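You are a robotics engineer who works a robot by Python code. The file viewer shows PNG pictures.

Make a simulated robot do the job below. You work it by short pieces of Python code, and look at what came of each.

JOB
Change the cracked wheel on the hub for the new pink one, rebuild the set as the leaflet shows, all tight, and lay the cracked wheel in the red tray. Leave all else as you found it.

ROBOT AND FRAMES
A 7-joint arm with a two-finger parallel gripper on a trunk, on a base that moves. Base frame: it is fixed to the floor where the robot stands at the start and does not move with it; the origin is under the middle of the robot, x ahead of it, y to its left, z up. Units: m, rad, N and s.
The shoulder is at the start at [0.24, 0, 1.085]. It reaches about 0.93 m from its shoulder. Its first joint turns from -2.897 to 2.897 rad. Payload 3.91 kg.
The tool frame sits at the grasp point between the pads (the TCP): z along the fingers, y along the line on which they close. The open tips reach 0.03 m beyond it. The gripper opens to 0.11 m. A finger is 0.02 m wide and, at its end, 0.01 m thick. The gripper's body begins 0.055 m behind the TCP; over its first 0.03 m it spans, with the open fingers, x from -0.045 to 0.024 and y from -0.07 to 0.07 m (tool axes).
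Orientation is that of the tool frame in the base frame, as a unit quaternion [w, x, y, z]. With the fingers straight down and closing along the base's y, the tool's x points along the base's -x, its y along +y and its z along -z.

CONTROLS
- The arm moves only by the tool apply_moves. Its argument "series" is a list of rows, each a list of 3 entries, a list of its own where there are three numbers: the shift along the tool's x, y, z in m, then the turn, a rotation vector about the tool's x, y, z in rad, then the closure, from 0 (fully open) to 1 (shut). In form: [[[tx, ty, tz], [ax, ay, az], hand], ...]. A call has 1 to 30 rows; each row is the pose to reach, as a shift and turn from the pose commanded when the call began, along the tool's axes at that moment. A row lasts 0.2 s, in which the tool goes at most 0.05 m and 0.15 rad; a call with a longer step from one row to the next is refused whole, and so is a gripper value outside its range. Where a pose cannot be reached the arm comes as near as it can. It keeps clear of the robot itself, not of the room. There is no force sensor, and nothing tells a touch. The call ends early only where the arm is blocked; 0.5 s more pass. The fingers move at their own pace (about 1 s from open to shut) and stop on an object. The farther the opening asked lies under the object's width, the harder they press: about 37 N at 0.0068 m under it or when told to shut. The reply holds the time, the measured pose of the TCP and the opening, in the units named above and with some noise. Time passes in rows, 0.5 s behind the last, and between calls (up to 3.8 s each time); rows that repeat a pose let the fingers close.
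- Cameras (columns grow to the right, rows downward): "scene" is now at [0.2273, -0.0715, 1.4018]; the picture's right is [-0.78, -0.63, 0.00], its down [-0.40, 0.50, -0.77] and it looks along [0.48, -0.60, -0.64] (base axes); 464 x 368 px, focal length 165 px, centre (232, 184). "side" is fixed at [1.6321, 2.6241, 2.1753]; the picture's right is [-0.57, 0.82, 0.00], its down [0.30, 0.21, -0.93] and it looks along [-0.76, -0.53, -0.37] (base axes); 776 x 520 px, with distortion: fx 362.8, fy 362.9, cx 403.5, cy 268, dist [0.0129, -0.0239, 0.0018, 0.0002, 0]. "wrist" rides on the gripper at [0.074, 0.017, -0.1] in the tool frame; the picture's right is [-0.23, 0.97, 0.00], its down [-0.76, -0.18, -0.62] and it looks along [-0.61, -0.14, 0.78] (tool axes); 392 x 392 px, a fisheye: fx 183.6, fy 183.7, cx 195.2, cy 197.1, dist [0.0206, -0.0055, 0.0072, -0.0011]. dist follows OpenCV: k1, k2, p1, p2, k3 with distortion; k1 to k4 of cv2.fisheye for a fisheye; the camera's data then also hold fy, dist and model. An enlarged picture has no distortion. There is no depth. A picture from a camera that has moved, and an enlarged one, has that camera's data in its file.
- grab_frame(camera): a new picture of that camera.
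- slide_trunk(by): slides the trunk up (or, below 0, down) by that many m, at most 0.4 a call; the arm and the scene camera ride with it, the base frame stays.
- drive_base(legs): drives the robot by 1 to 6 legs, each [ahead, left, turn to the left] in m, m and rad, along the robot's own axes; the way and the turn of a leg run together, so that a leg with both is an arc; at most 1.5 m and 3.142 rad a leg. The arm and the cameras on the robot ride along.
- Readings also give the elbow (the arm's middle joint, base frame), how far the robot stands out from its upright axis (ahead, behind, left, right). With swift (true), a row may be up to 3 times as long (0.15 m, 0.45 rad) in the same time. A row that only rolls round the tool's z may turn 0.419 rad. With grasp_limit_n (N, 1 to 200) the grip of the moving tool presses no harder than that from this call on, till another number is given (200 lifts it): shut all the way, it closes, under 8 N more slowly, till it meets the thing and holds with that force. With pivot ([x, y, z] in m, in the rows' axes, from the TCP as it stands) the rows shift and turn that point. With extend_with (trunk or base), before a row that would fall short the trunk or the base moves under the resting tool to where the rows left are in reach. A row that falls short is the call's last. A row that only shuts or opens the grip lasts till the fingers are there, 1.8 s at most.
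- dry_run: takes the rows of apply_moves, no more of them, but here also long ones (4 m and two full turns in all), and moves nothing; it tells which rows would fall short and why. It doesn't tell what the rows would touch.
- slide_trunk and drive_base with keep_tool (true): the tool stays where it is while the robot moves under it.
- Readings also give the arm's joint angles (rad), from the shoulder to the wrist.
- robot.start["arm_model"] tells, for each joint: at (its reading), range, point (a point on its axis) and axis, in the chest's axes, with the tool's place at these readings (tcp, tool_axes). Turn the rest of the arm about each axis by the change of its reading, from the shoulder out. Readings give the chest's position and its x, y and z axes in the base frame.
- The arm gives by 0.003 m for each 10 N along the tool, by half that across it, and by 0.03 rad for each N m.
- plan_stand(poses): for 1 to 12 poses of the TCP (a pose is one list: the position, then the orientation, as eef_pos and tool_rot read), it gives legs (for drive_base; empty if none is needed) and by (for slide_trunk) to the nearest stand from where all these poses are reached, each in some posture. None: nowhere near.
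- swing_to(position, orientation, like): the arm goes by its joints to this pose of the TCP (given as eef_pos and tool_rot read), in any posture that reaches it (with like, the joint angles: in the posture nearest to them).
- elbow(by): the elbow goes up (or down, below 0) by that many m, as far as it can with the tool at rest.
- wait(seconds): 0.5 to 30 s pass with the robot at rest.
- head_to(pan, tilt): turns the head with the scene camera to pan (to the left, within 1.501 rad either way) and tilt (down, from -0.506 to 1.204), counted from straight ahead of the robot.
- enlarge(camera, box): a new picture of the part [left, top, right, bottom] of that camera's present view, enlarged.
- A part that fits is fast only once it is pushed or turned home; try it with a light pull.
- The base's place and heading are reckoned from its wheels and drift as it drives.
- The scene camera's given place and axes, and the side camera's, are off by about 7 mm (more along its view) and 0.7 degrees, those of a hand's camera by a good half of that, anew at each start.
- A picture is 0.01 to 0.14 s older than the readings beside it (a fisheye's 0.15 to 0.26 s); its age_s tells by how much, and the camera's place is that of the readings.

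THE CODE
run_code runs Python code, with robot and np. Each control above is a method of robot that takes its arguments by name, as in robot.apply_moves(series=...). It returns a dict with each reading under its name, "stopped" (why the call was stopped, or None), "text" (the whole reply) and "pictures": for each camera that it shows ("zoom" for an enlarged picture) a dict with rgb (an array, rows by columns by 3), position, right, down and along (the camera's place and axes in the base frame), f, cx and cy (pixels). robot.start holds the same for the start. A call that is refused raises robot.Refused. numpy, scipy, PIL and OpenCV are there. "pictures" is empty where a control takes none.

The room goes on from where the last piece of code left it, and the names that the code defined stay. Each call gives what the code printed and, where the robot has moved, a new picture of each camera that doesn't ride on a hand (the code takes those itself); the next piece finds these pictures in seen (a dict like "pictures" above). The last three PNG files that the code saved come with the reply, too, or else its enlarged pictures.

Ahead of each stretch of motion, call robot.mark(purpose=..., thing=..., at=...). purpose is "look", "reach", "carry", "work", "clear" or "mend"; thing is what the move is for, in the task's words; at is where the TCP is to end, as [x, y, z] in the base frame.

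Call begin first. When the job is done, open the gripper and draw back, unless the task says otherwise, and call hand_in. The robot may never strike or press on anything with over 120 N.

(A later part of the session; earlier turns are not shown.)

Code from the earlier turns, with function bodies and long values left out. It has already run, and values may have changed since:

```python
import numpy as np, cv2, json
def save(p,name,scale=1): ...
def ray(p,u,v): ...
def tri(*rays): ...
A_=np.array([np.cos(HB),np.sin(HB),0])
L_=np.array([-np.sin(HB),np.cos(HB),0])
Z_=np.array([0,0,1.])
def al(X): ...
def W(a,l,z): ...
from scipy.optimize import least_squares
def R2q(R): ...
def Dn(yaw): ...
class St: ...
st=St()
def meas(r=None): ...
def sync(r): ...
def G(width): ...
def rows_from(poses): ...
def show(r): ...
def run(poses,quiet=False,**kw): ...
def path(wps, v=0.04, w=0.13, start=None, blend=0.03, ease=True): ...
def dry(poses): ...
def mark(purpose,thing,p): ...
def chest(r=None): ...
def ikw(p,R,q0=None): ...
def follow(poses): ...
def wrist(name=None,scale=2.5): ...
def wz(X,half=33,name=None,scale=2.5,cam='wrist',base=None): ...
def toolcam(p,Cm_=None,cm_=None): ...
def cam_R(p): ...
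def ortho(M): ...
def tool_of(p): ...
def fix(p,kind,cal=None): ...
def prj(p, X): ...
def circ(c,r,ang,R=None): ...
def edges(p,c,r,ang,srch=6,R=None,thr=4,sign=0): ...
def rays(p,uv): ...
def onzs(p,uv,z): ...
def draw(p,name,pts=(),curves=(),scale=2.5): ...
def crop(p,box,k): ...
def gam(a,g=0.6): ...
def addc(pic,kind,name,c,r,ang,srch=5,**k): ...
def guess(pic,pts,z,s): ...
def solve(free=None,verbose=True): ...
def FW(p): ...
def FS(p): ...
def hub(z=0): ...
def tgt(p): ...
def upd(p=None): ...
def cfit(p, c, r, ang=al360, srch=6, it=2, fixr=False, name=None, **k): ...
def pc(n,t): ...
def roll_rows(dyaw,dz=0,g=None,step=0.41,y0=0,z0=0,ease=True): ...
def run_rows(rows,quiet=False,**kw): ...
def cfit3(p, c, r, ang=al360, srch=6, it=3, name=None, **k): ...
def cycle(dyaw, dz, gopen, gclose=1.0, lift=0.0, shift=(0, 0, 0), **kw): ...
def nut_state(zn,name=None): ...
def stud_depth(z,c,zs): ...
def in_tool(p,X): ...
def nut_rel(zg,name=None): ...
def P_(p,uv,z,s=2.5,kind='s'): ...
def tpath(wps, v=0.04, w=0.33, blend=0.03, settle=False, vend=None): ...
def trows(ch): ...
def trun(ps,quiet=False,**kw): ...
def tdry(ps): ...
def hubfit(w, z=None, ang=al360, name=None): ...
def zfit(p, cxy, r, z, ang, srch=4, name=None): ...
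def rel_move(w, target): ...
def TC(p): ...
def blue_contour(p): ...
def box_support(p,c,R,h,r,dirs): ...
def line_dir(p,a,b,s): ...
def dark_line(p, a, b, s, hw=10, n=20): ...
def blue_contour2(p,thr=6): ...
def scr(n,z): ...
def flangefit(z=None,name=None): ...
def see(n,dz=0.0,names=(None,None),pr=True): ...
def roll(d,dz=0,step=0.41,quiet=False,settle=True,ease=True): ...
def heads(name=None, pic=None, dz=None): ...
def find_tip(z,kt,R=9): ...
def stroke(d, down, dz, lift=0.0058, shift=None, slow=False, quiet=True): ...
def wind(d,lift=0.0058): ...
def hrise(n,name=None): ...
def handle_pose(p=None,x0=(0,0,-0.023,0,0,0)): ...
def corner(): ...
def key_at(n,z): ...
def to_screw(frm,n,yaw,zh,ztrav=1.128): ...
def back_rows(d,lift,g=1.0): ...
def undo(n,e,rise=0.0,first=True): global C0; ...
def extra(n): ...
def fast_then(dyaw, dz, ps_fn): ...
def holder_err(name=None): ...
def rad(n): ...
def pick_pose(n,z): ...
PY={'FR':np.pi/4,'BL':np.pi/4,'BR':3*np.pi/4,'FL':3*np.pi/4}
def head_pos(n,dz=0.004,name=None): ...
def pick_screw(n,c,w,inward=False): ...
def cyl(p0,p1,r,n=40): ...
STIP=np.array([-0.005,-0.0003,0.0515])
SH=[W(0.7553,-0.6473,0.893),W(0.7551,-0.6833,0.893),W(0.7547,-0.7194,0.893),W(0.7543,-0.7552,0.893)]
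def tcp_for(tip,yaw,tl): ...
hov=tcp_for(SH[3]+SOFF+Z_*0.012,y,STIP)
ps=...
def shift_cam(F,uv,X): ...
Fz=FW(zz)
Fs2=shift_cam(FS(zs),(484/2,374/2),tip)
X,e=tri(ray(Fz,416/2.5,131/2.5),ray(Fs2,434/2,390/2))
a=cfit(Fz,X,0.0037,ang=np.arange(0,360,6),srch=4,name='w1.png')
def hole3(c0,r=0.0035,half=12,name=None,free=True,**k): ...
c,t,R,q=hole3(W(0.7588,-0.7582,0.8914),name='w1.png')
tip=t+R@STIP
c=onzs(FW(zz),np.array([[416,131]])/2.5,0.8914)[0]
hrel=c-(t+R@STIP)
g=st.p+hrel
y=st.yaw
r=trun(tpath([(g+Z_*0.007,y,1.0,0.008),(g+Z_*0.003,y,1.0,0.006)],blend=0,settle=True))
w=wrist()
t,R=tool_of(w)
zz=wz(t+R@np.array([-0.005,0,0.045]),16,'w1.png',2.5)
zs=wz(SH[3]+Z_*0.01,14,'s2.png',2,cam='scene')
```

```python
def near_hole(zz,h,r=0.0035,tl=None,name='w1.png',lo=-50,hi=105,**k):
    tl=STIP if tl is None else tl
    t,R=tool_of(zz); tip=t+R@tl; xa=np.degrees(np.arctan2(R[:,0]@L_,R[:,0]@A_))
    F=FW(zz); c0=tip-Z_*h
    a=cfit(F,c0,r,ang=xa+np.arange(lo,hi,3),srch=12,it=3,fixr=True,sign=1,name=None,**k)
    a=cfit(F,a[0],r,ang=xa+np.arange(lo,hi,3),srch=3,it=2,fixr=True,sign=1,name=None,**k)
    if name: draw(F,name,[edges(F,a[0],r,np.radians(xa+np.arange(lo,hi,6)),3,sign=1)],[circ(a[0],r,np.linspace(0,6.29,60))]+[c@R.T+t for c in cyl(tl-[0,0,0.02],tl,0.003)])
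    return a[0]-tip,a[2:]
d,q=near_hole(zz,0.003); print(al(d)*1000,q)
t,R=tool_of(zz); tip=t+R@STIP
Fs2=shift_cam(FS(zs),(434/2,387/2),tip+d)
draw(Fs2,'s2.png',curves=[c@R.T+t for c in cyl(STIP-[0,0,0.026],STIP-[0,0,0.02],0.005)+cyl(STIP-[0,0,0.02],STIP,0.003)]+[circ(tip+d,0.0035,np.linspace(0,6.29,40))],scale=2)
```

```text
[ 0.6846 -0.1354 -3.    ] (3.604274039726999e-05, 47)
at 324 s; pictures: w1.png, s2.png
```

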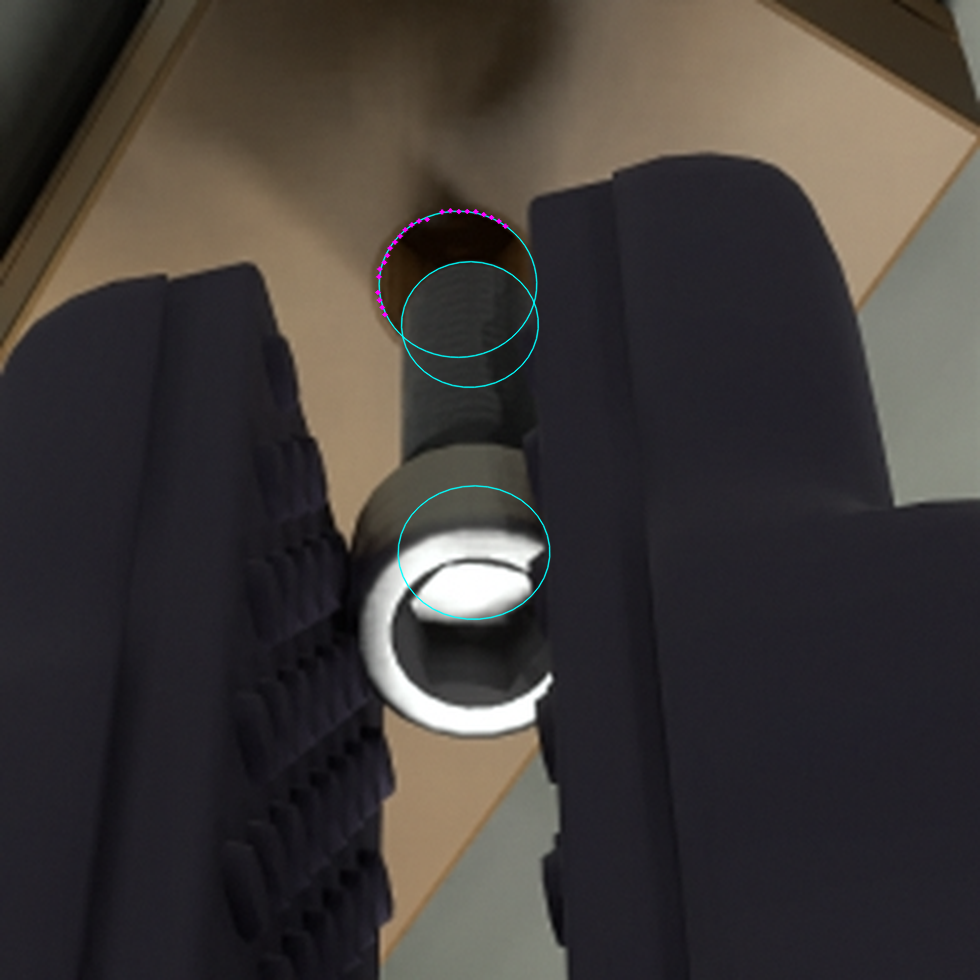

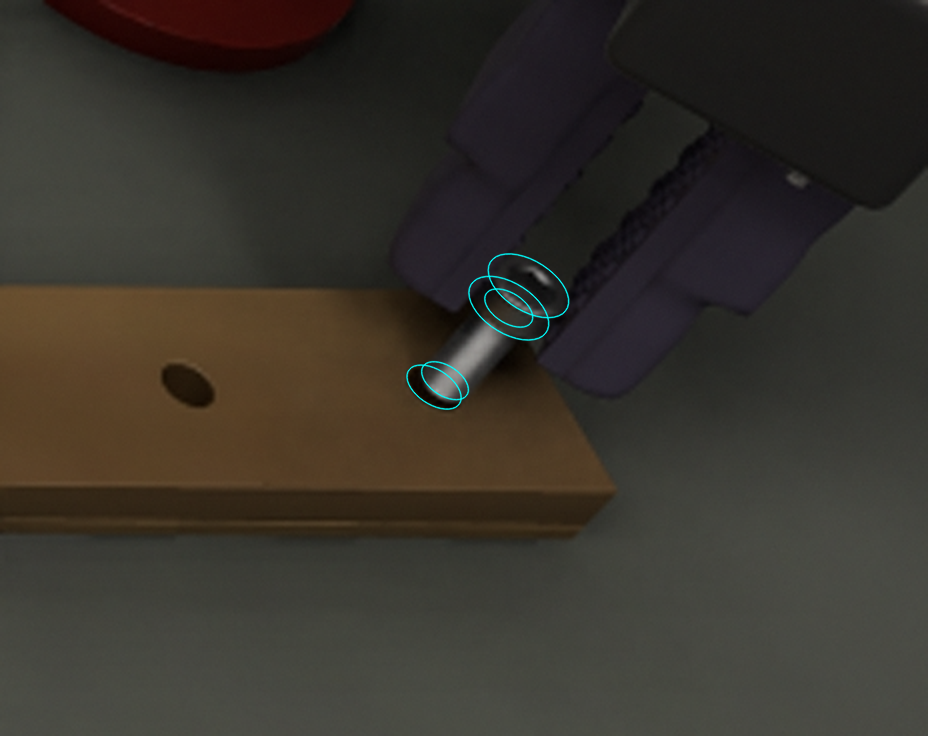

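```python
g=st.p+W(0.0008,-0.00025,-0.0025); y=st.yaw
r=trun([(g+Z_*0.001,y,1.0),(g-Z_*0.001,y,1.0),(g-Z_*0.004,y,1.0),(g-Z_*0.007,y,1.0),(g-Z_*0.007,y,1.0)])
w=wrist(); t,R=tool_of(w)
zz=wz(t+R@np.array([-0.005,0,0.045]),16,'w1.png',2.5)
zs=wz(SH[3]+Z_*0.01,14,'s2.png',2,cam='scene')
```

```text
t 325.1 stop None | alz [ 0.7621 -0.7602  0.9365] yaw 2.354 err mm [-0.2 -0.1  1.9] rot [-0.001 -0.006 -0.002] w 0.0088 
   q [0.185, 1.674, 1.747, 1.471, 1.454, 1.405, -0.846] elb [ 0.75 -0.41  1.2 ] trunk [-0.68, 0.002]
at 325 s; pictures: scene, side, w1.png, s2.png
```

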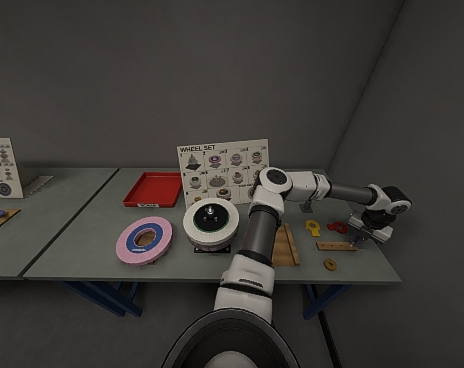

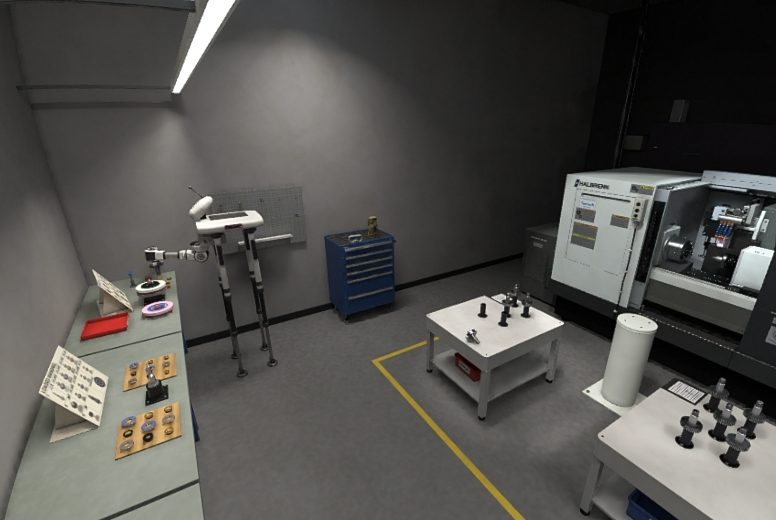

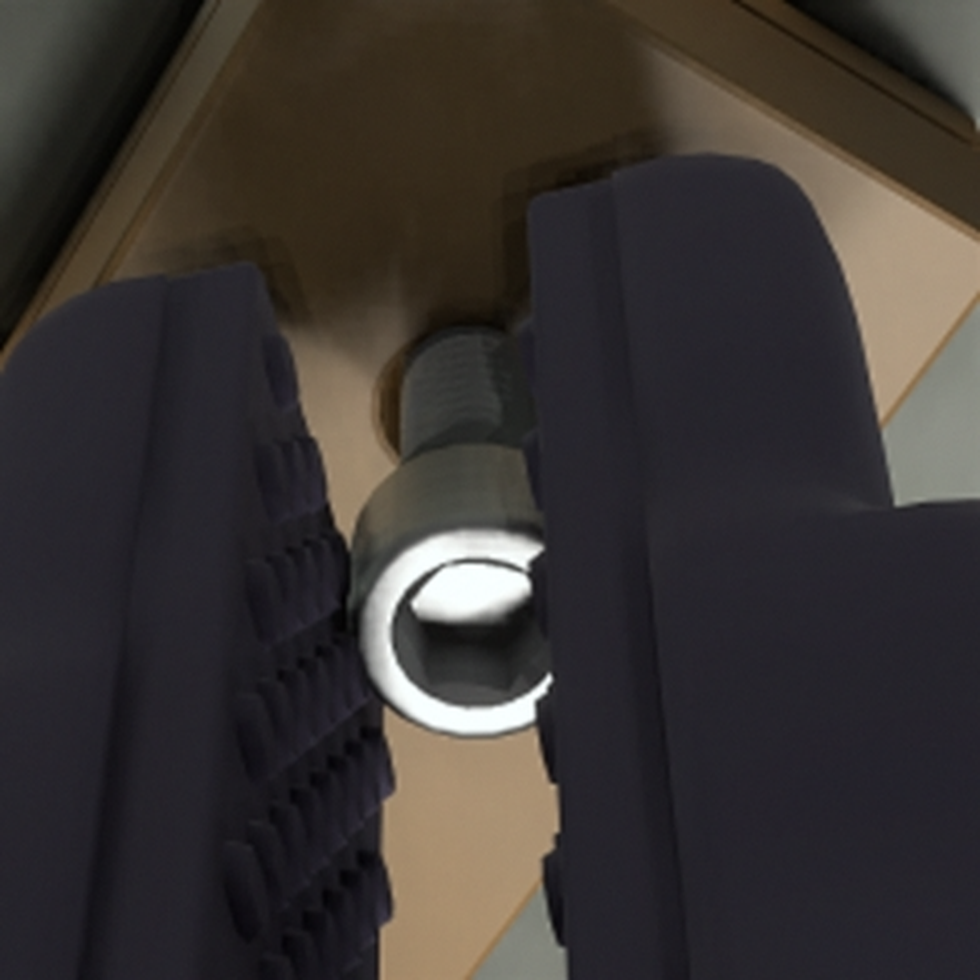

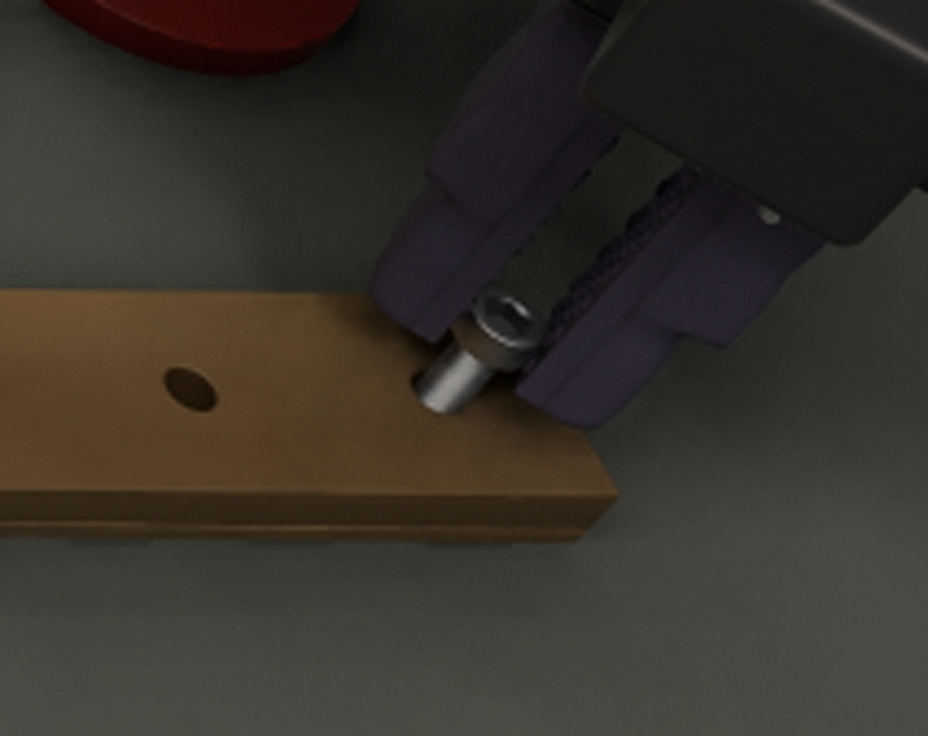

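```python
SPL={3:(st.p.copy(),st.yaw)}
y=st.yaw; p0=st.p.copy()
mark('clear','socket screw',p0+Z_*0.03)
r=trun([(p0,y,G(0.022))],quiet=True)
w=wrist(); zz=wz(tool_of(w)[0]+tool_of(w)[1]@np.array([-0.005,0,0.045]),16,'w1.png',2.5)
zs=wz(SH[3]+Z_*0.01,14,'s2.png',2,cam='scene')
print(st.last['gripper_width'])
```

```text
0.0218
at 326 s; pictures: scene, side, w1.png, s2.png
```

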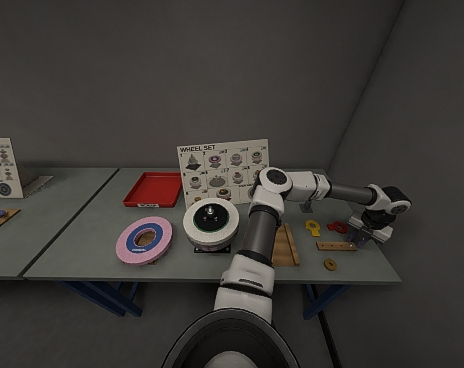

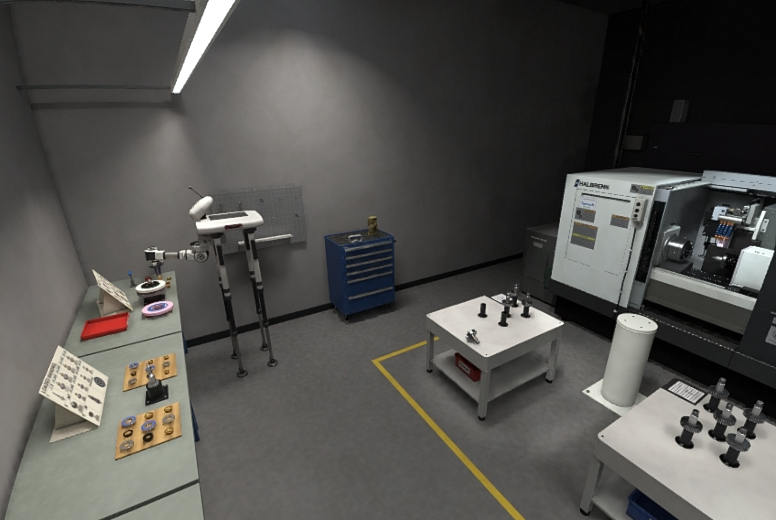

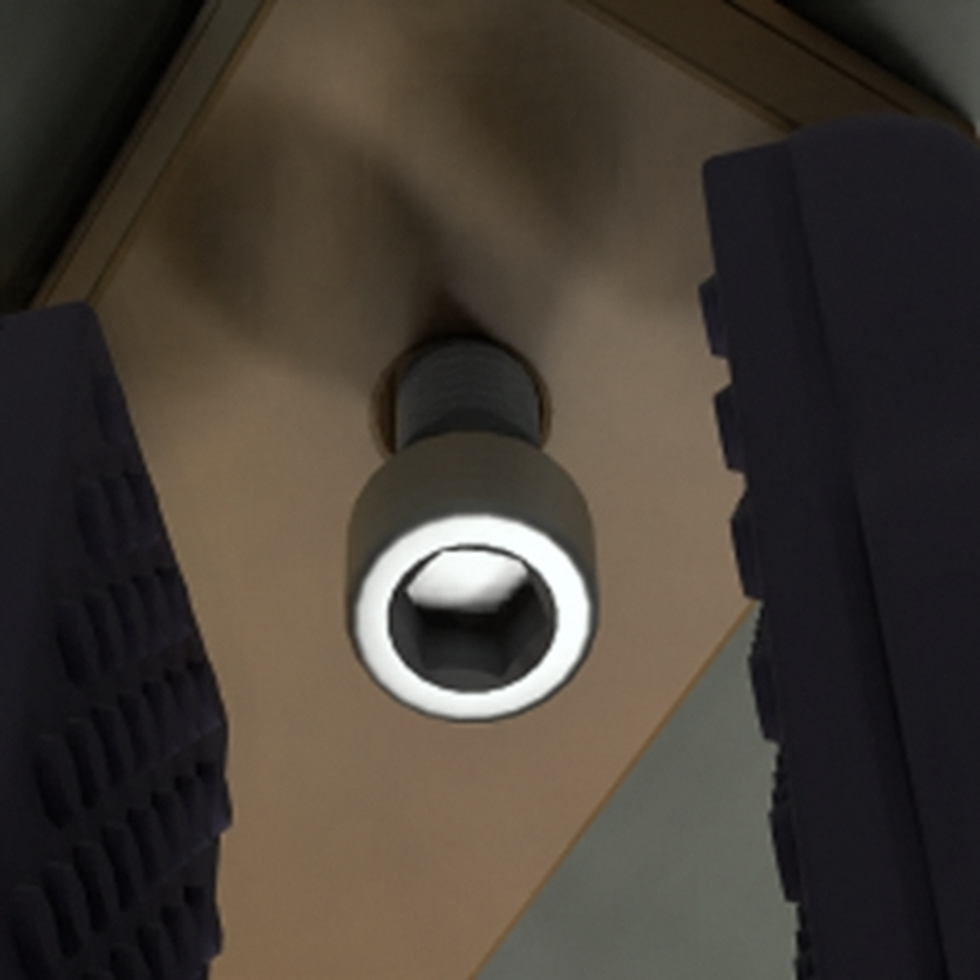

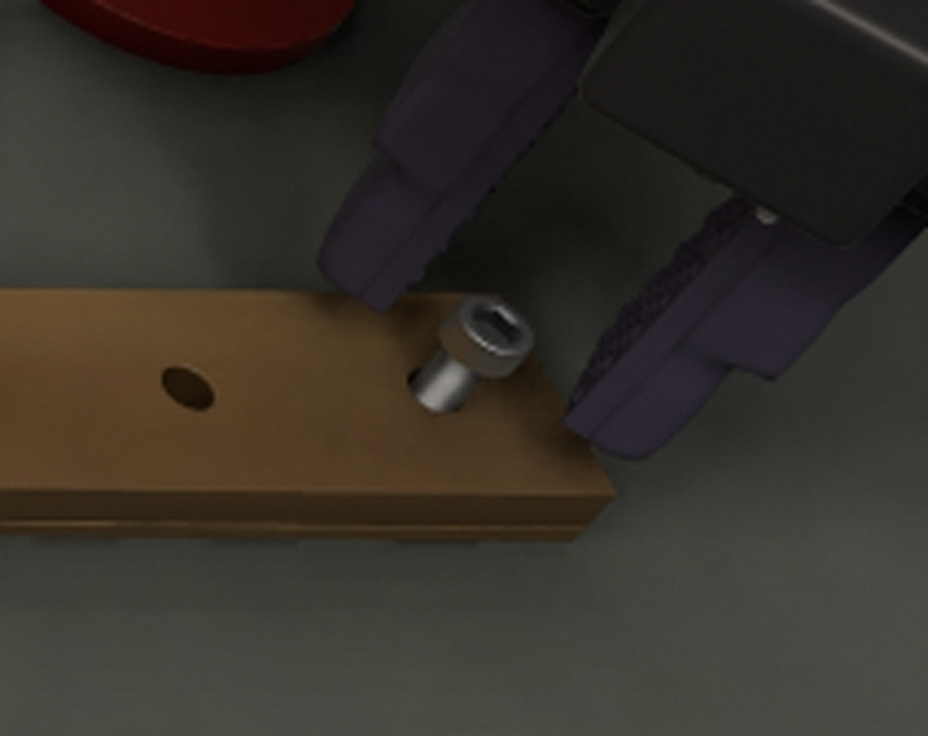

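```python
def to_hub_screw(n):
    y=PY[n]; p0=st.p.copy(); g=G(0.022); hv=pick_pose(n,1.075)
    mark('reach','socket screw',pick_pose(n,1.054))
    a0=al(p0)
    ps=tpath([(p0+Z_*0.03,st.yaw,g,0.025),(W(0.775,-0.45,1.09),(st.yaw+2*y)/3,g),(W(al(hv)[0],al(hv)[1]-0.06,1.115),y,g),(pick_pose(n,1.112),y,g,0.03),(hv,y,g,0.02)],blend=0.02,settle=True)
    return trun(ps)
r=to_hub_screw('FL')
c,w,hbp=head_pos('FL',name='w1.png')
save(w,'w0.png',2.5)
```

```text
t 330.5 stop None | alz [ 0.7761 -0.1997  1.078 ] yaw 2.354 err mm [0.6 0.9 3. ] rot [-0.001 -0.006 -0.002] w 0.0218 
   q [-1.37, 1.728, 1.323, 2.149, 1.306, 1.684, -0.024] elb [0.5  0.04 1.23] trunk [-0.68, 0.002]
FL head [ 0.7787 -0.2045  1.0289] vs model [ 0.04 -0.68  0.  ] (1.0088321965596222e-05, 60) in tool [0.0041 0.0019 0.0489]
at 331 s; pictures: scene, side, w1.png, w0.png
```

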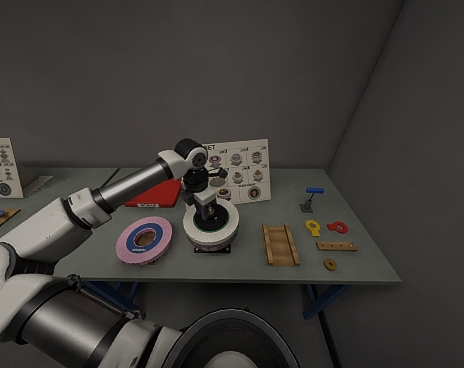

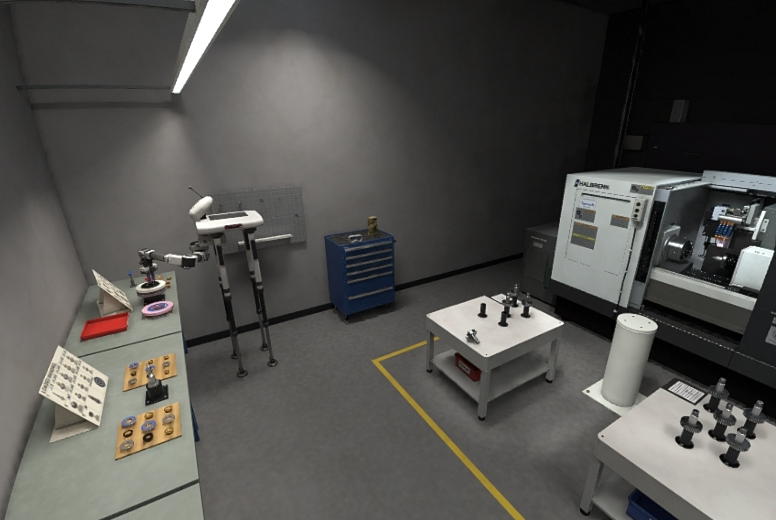

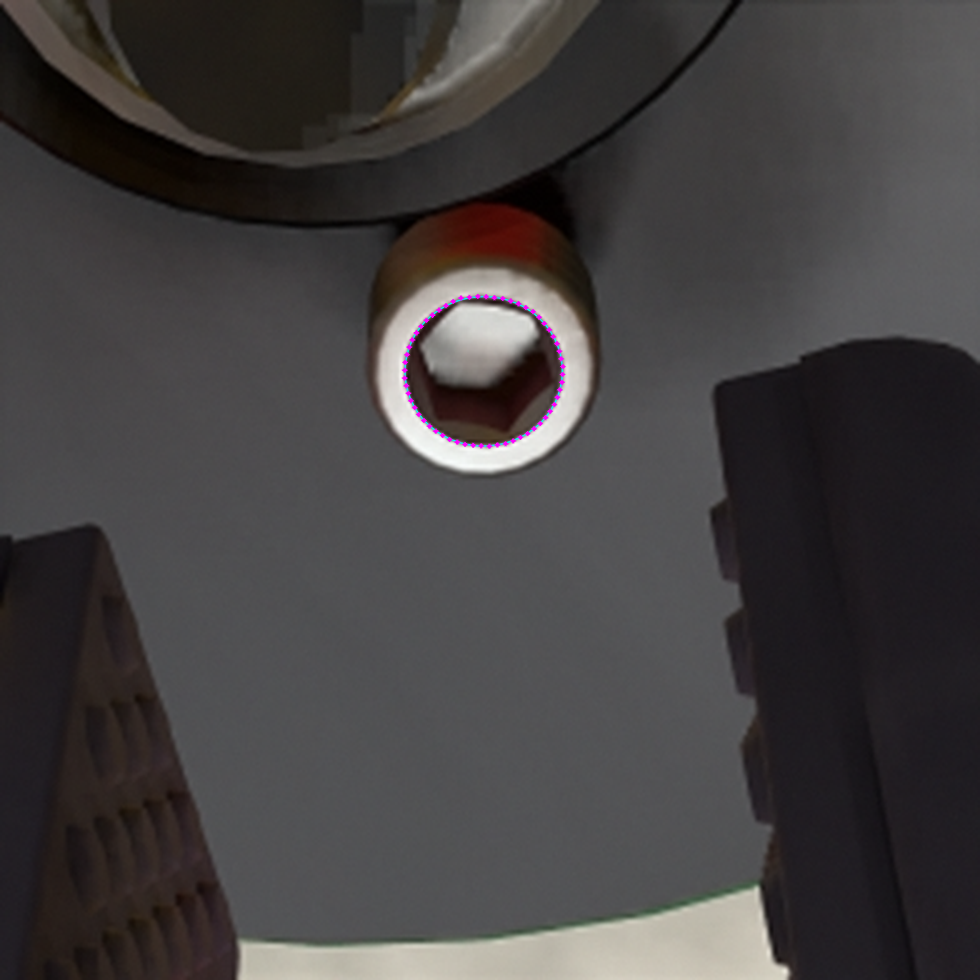

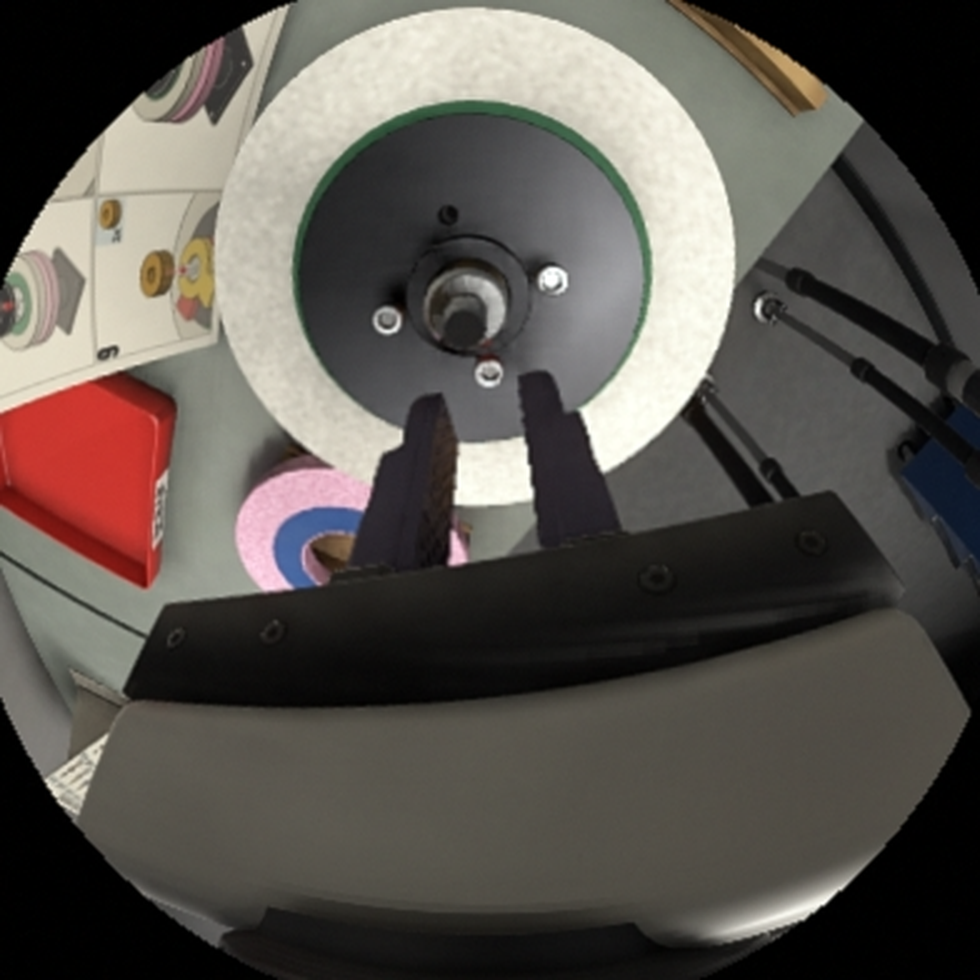

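```python
def screw_in_tool(name='w1.png',x0=-0.004):
    w=wrist(); t,R=tool_of(w); z=wz(t+R@np.array([x0,0,0.038]),16); T=TC(z)
    # head socket rim in tool axes
    c=np.array([x0,0,0.0255]); I=np.eye(3); ang=np.radians(np.r_[150:390:5])
    for srch in (14,5,3):
        e=edges(T,c,0.00328,ang,srch,R=I,sign=1)
        f=lambda v:(np.linalg.norm(onzs(T,e,c[2])[:,:2]-v,axis=1)-0.00328)
        s=least_squares(f,c[:2],loss='cauchy',f_scale=0.0001,x_scale=1e-3); c[:2]=s.x
    # end of the shank
    k=c+[0,0,0.026]; ang=np.radians(np.r_[-110:25:4])
    for srch in (10,4,3):
        e2=edges(T,k,0.00295,ang,srch,R=I,thr=1.5)
        f=lambda v:(np.linalg.norm(onzs(T,e2,k[2])[:,:2]-v,axis=1)-0.00295)
        s2=least_squares(f,k[:2],loss='cauchy',f_scale=0.0001,x_scale=1e-3); k[:2]=s2.x
    draw(T,name,[e,e2],[circ(c,0.00328,np.linspace(0,6.29,50),I),circ(k,0.00295,np.linspace(0,6.29,50),I)])
    print('head',np.round(c*1000,2),len(e),np.median(abs(s.fun)),'tip',np.round(k*1000,2),len(e2),np.median(abs(s2.fun)))
    return c,k
g=pick_screw('FL',c,w,inward=True); y=st.yaw
mark('carry','socket screw',SH[2]+Z_*0.044)
r=trun(tpath([(g+Z_*0.018,y,1.0,0.008),(g+Z_*0.034,y,1.0,0.012)],blend=0,settle=True))
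hc,tk=screw_in_tool(x0=0.004)
zs=wz(hub(1.04),14,'s2.png',2,cam='scene')
```

```text
t 332.8 stop None | alz [ 0.7755 -0.2011  1.0519] yaw 2.354 err mm [1.2 0.9 0.3] rot [-0.001 -0.004 -0.002] w 0.0087 
   q [-1.368, 1.7, 1.375, 2.175, 1.354, 1.653, -0.037] elb [0.51 0.04 1.22] trunk [-0.68, 0.002]
t 334.3 stop None | alz [ 0.7738 -0.2037  1.0865] yaw 2.354 err mm [-0.6 -1.7  0.9] rot [-0.001 -0.006 -0.002] w 0.0087 
   q [-1.363, 1.744, 1.302, 2.145, 1.279, 1.693, -0.033] elb [0.5  0.03 1.24] trunk [-0.68, 0.002]
head [ 3.57  0.11 25.5 ] 28 0.0001007393676364576 tip [ 2.19 -0.63 51.5 ] 30 2.4902828633966388e-05
at 334 s; pictures: scene, side, w1.png, s2.png
```

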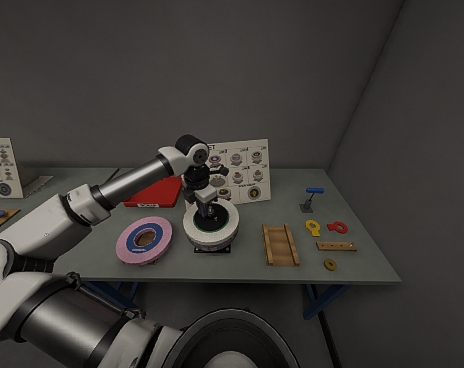

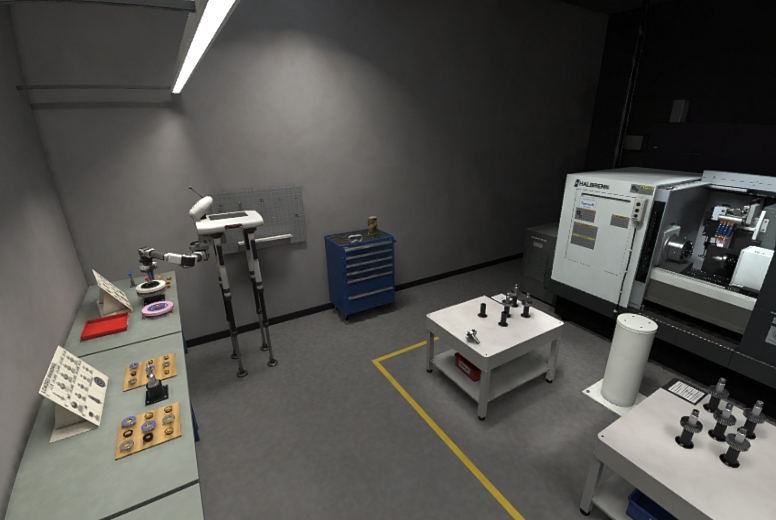

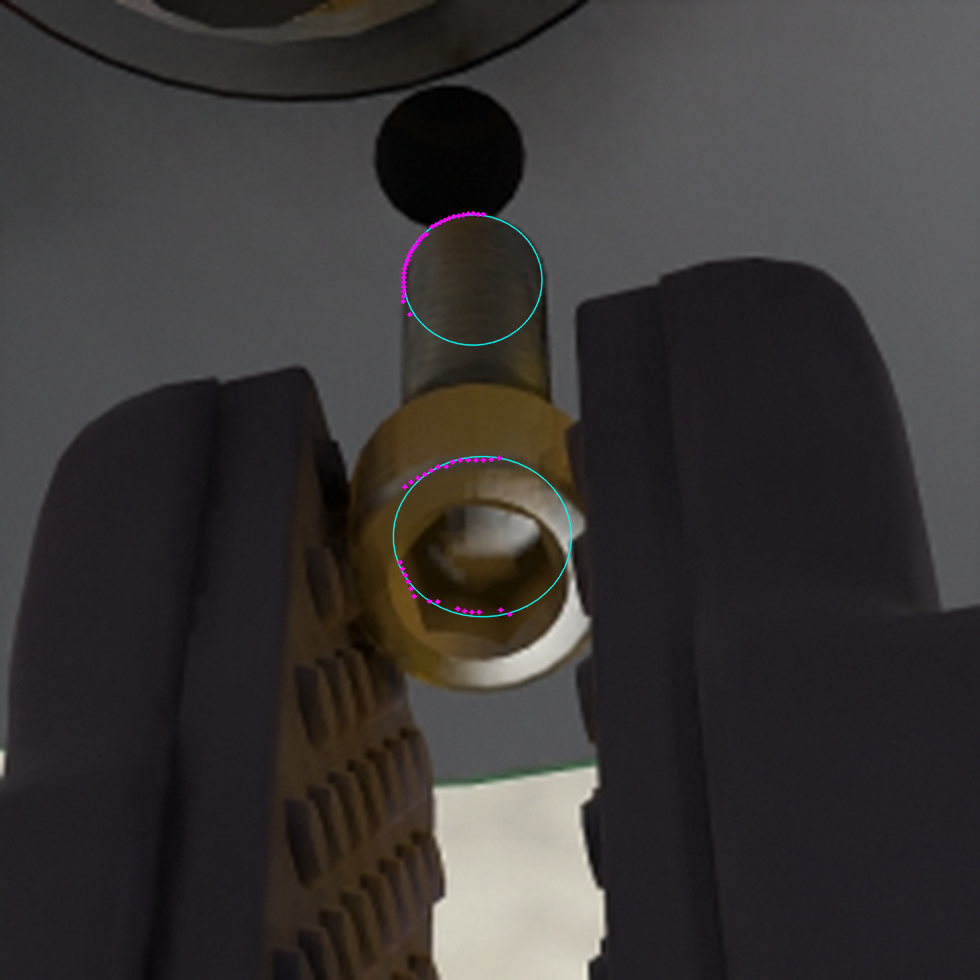

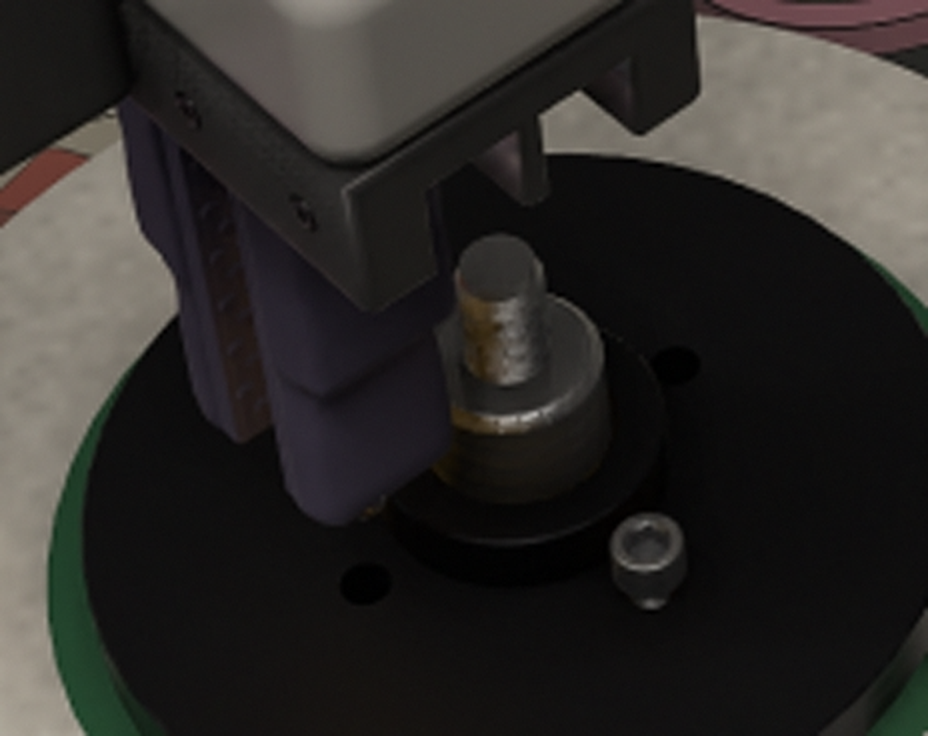

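```python
HCMD=[SPL[3][0]+Dn(SPL[3][1])@STIP+Z_*0.0065+W(0.0001,0.036,0)*(3-k) for k in range(4)]
print([al(h) for h in HCMD])
def to_strip(k,tl,h=0.010,first=None):
    y=st.yaw; hov=tcp_for(HCMD[k]+Z_*h,y,tl)
    ps=tpath((first or [])+[(W(0.77,-0.38,1.105),y,1.0),(hov+W(0,0.05,0.07),y,1.0),(hov+Z_*0.025,y,1.0,0.025),(hov,y,1.0,0.012)],blend=0.02,settle=True)
    return trun(ps)
def ray_at(T,uv,z): return onzs(T,np.array([uv],float),z)[0]
def slide_z(k,z): # the same sight line of the wrist camera at another depth
    o=TC(wrist())['position']; return o+(k-o)*(z-o[2])/(k[2]-o[2])
tl=slide_z(tk,0.049); print(tl)
r=to_strip(2,tl,first=[(W(0.765,-0.21,1.12),st.yaw,1.0,0.03)])
w=wrist(); t,R=tool_of(w)
zz=wz(t+R@(tl-[0,0,0.004]),16,'w1.png',2.5)
zs=wz(SH[2]+Z_*0.01,14,'s2.png',2,cam='scene')
```

```text
[array([ 0.7593, -0.6484,  0.8896]), array([ 0.7592, -0.6844,  0.8896]), array([ 0.7591, -0.7204,  0.8896]), array([ 0.759 , -0.7564,  0.8896])]
[ 0.0033 -0.0004  0.049 ]
t 338.6 stop None | alz [ 0.7563 -0.7182  0.9507] yaw 2.354 err mm [-0.2  0.2  2.1] rot [-0.001 -0.004 -0.002] w 0.0087 
   q [0.068, 1.73, 1.744, 1.632, 1.426, 1.391, -0.883] elb [ 0.76 -0.36  1.21] trunk [-0.68, 0.002]
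at 339 s; pictures: scene, side, w1.png, s2.png
```

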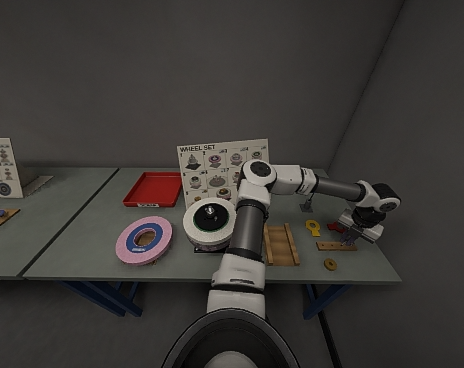

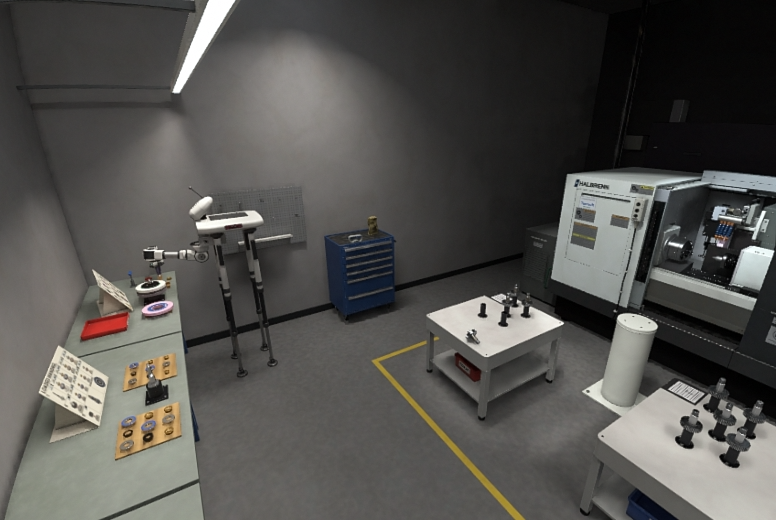

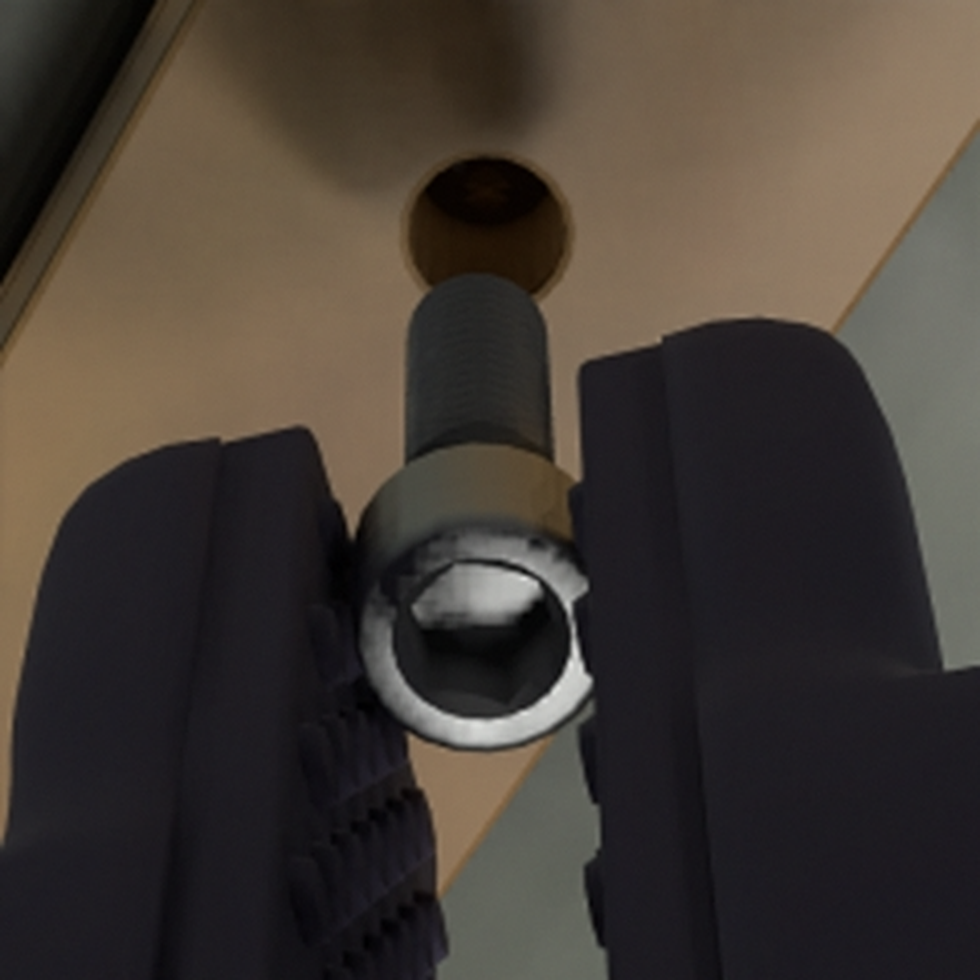

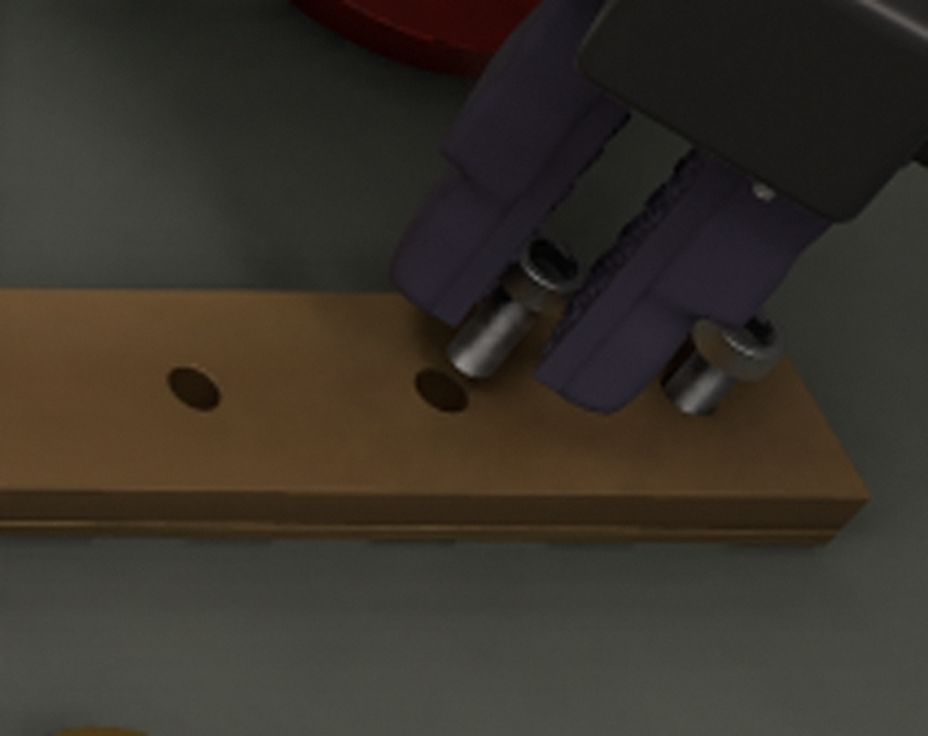

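```python
def hole_free(zz,tl,h,r=0.0035,span=140,name='w1.png',**k):
    t,R=tool_of(zz); tip=t+R@tl; xa=np.degrees(np.arctan2(R[:,0]@L_,R[:,0]@A_))+15
    F=FW(zz); ang=xa+np.arange(-span,span,3)
    a=cfit(F,tip-Z_*h,r,ang=ang,srch=20,it=3,fixr=True,sign=1,**k)
    a=cfit3(F,a[0],r,ang=ang,srch=4,it=3,sign=1,**k)
    if name: draw(F,name,[edges(F,a[0],r,np.radians(ang[::2]),3,sign=1)],[circ(a[0],r,np.linspace(0,6.29,60))]+[c@R.T+t for c in cyl(tl-[0,0,0.02],tl,0.003)])
    print('hole',al(a[0]),a[2:],'rel tip',np.round(al(a[0]-tip)*1000,2)); return a[0],t,R
def tip_tri(zz,zs,hole,uv_hole,uv_tip,tl):
    t,R=tool_of(zz); Fs2=shift_cam(FS(zs),np.array(uv_hole)/2,hole); o=FW(zz)['position']; dd=t+R@tl-o
    X,e=tri((o,dd/np.linalg.norm(dd)),ray(Fs2,*(np.array(uv_tip)/2))); tl2=R.T@(X-t)
    draw(Fs2,'s2.png',curves=[c@R.T+t for c in cyl(tl2-[0,0,0.026],tl2-[0,0,0.02],0.005)+cyl(tl2-[0,0,0.02],tl2,0.003)]+[circ(hole,0.0035,np.linspace(0,6.29,40))],scale=2)
    print('tip in tool',np.round(tl2*1000,2),e,'hole rel tip',np.round(al(hole-X)*1000,2)); return tl2,hole-X
hh,t,R=hole_free(zz,tl,0.009)
tl2,d=tip_tri(zz,zs,hh,(442,390),(472,359),tl)
```

```text
hole [ 0.7591 -0.7227  0.8905] (1.4703841330013494e-05, 80) rel tip [ -0.35  -0.38 -10.92]
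tip in tool [ 2.76  0.04 50.03] [0.000518052968258268, 0.0005180529682582884] hole rel tip [ 0.29 -0.46 -9.89]
at 339 s; pictures: w1.png, s2.png
```

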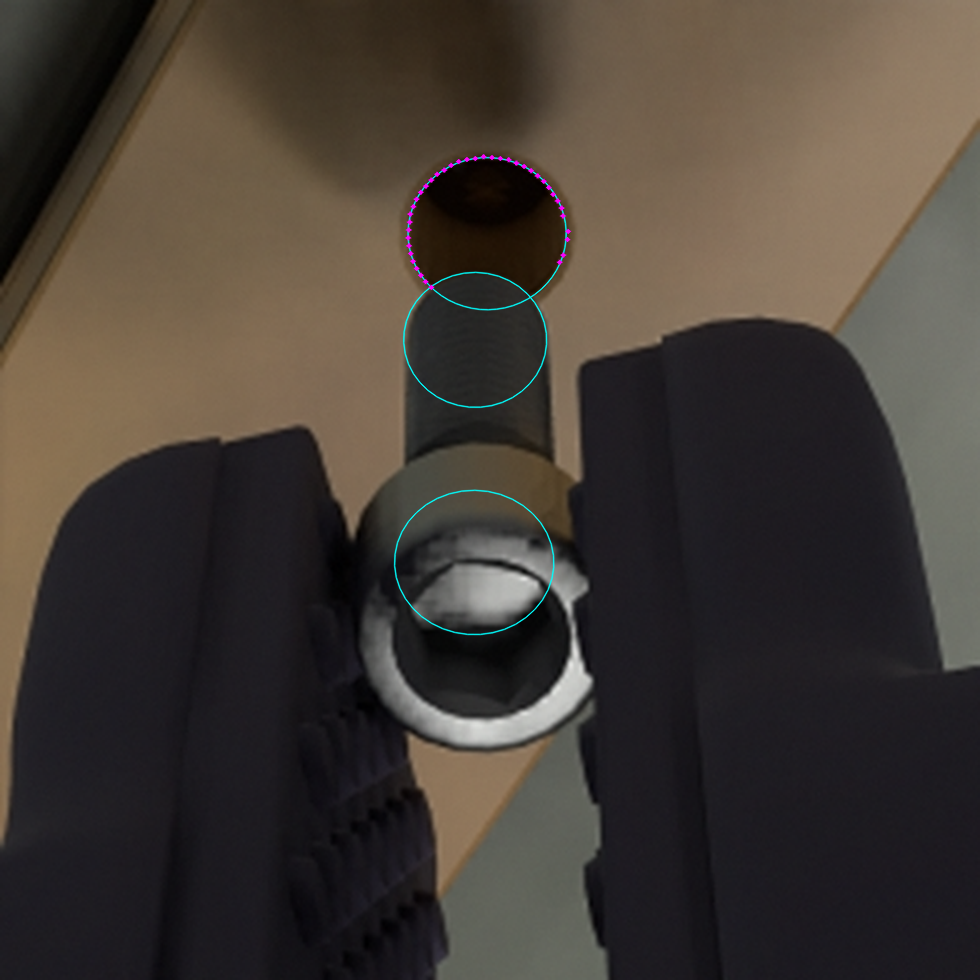

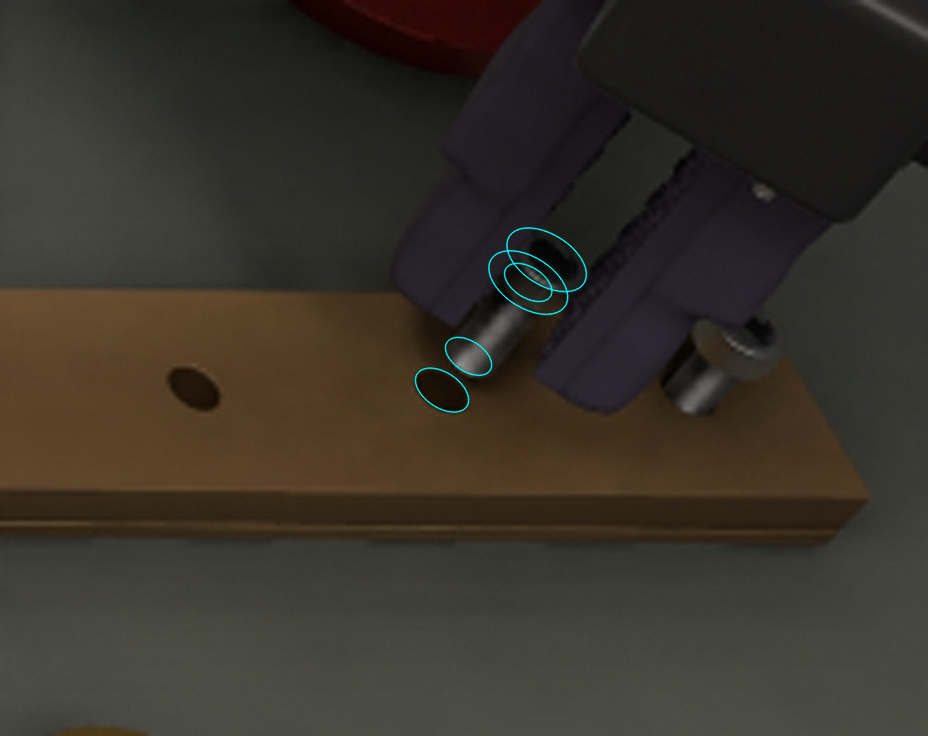

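```python
w=wrist(); t,R=tool_of(w)
zz=wz(t+R@(tl-[0,0,0.004]),16)
zs=wz(SH[2]+Z_*0.01,7,'s3.png',2,cam='scene')
hh,t,R=hole_free(zz,tl,0.010)
print(w['age_s'] if 'age_s' in w else w.keys(), zz.get('age_s'), zs.get('age_s'))
```

```text
hole [ 0.7592 -0.7229  0.891 ] (1.7668351573962848e-05, 77) rel tip [ -0.26  -0.55 -10.42]
0.179 0.179 0.022
at 339 s; pictures: s3.png, w1.png
```

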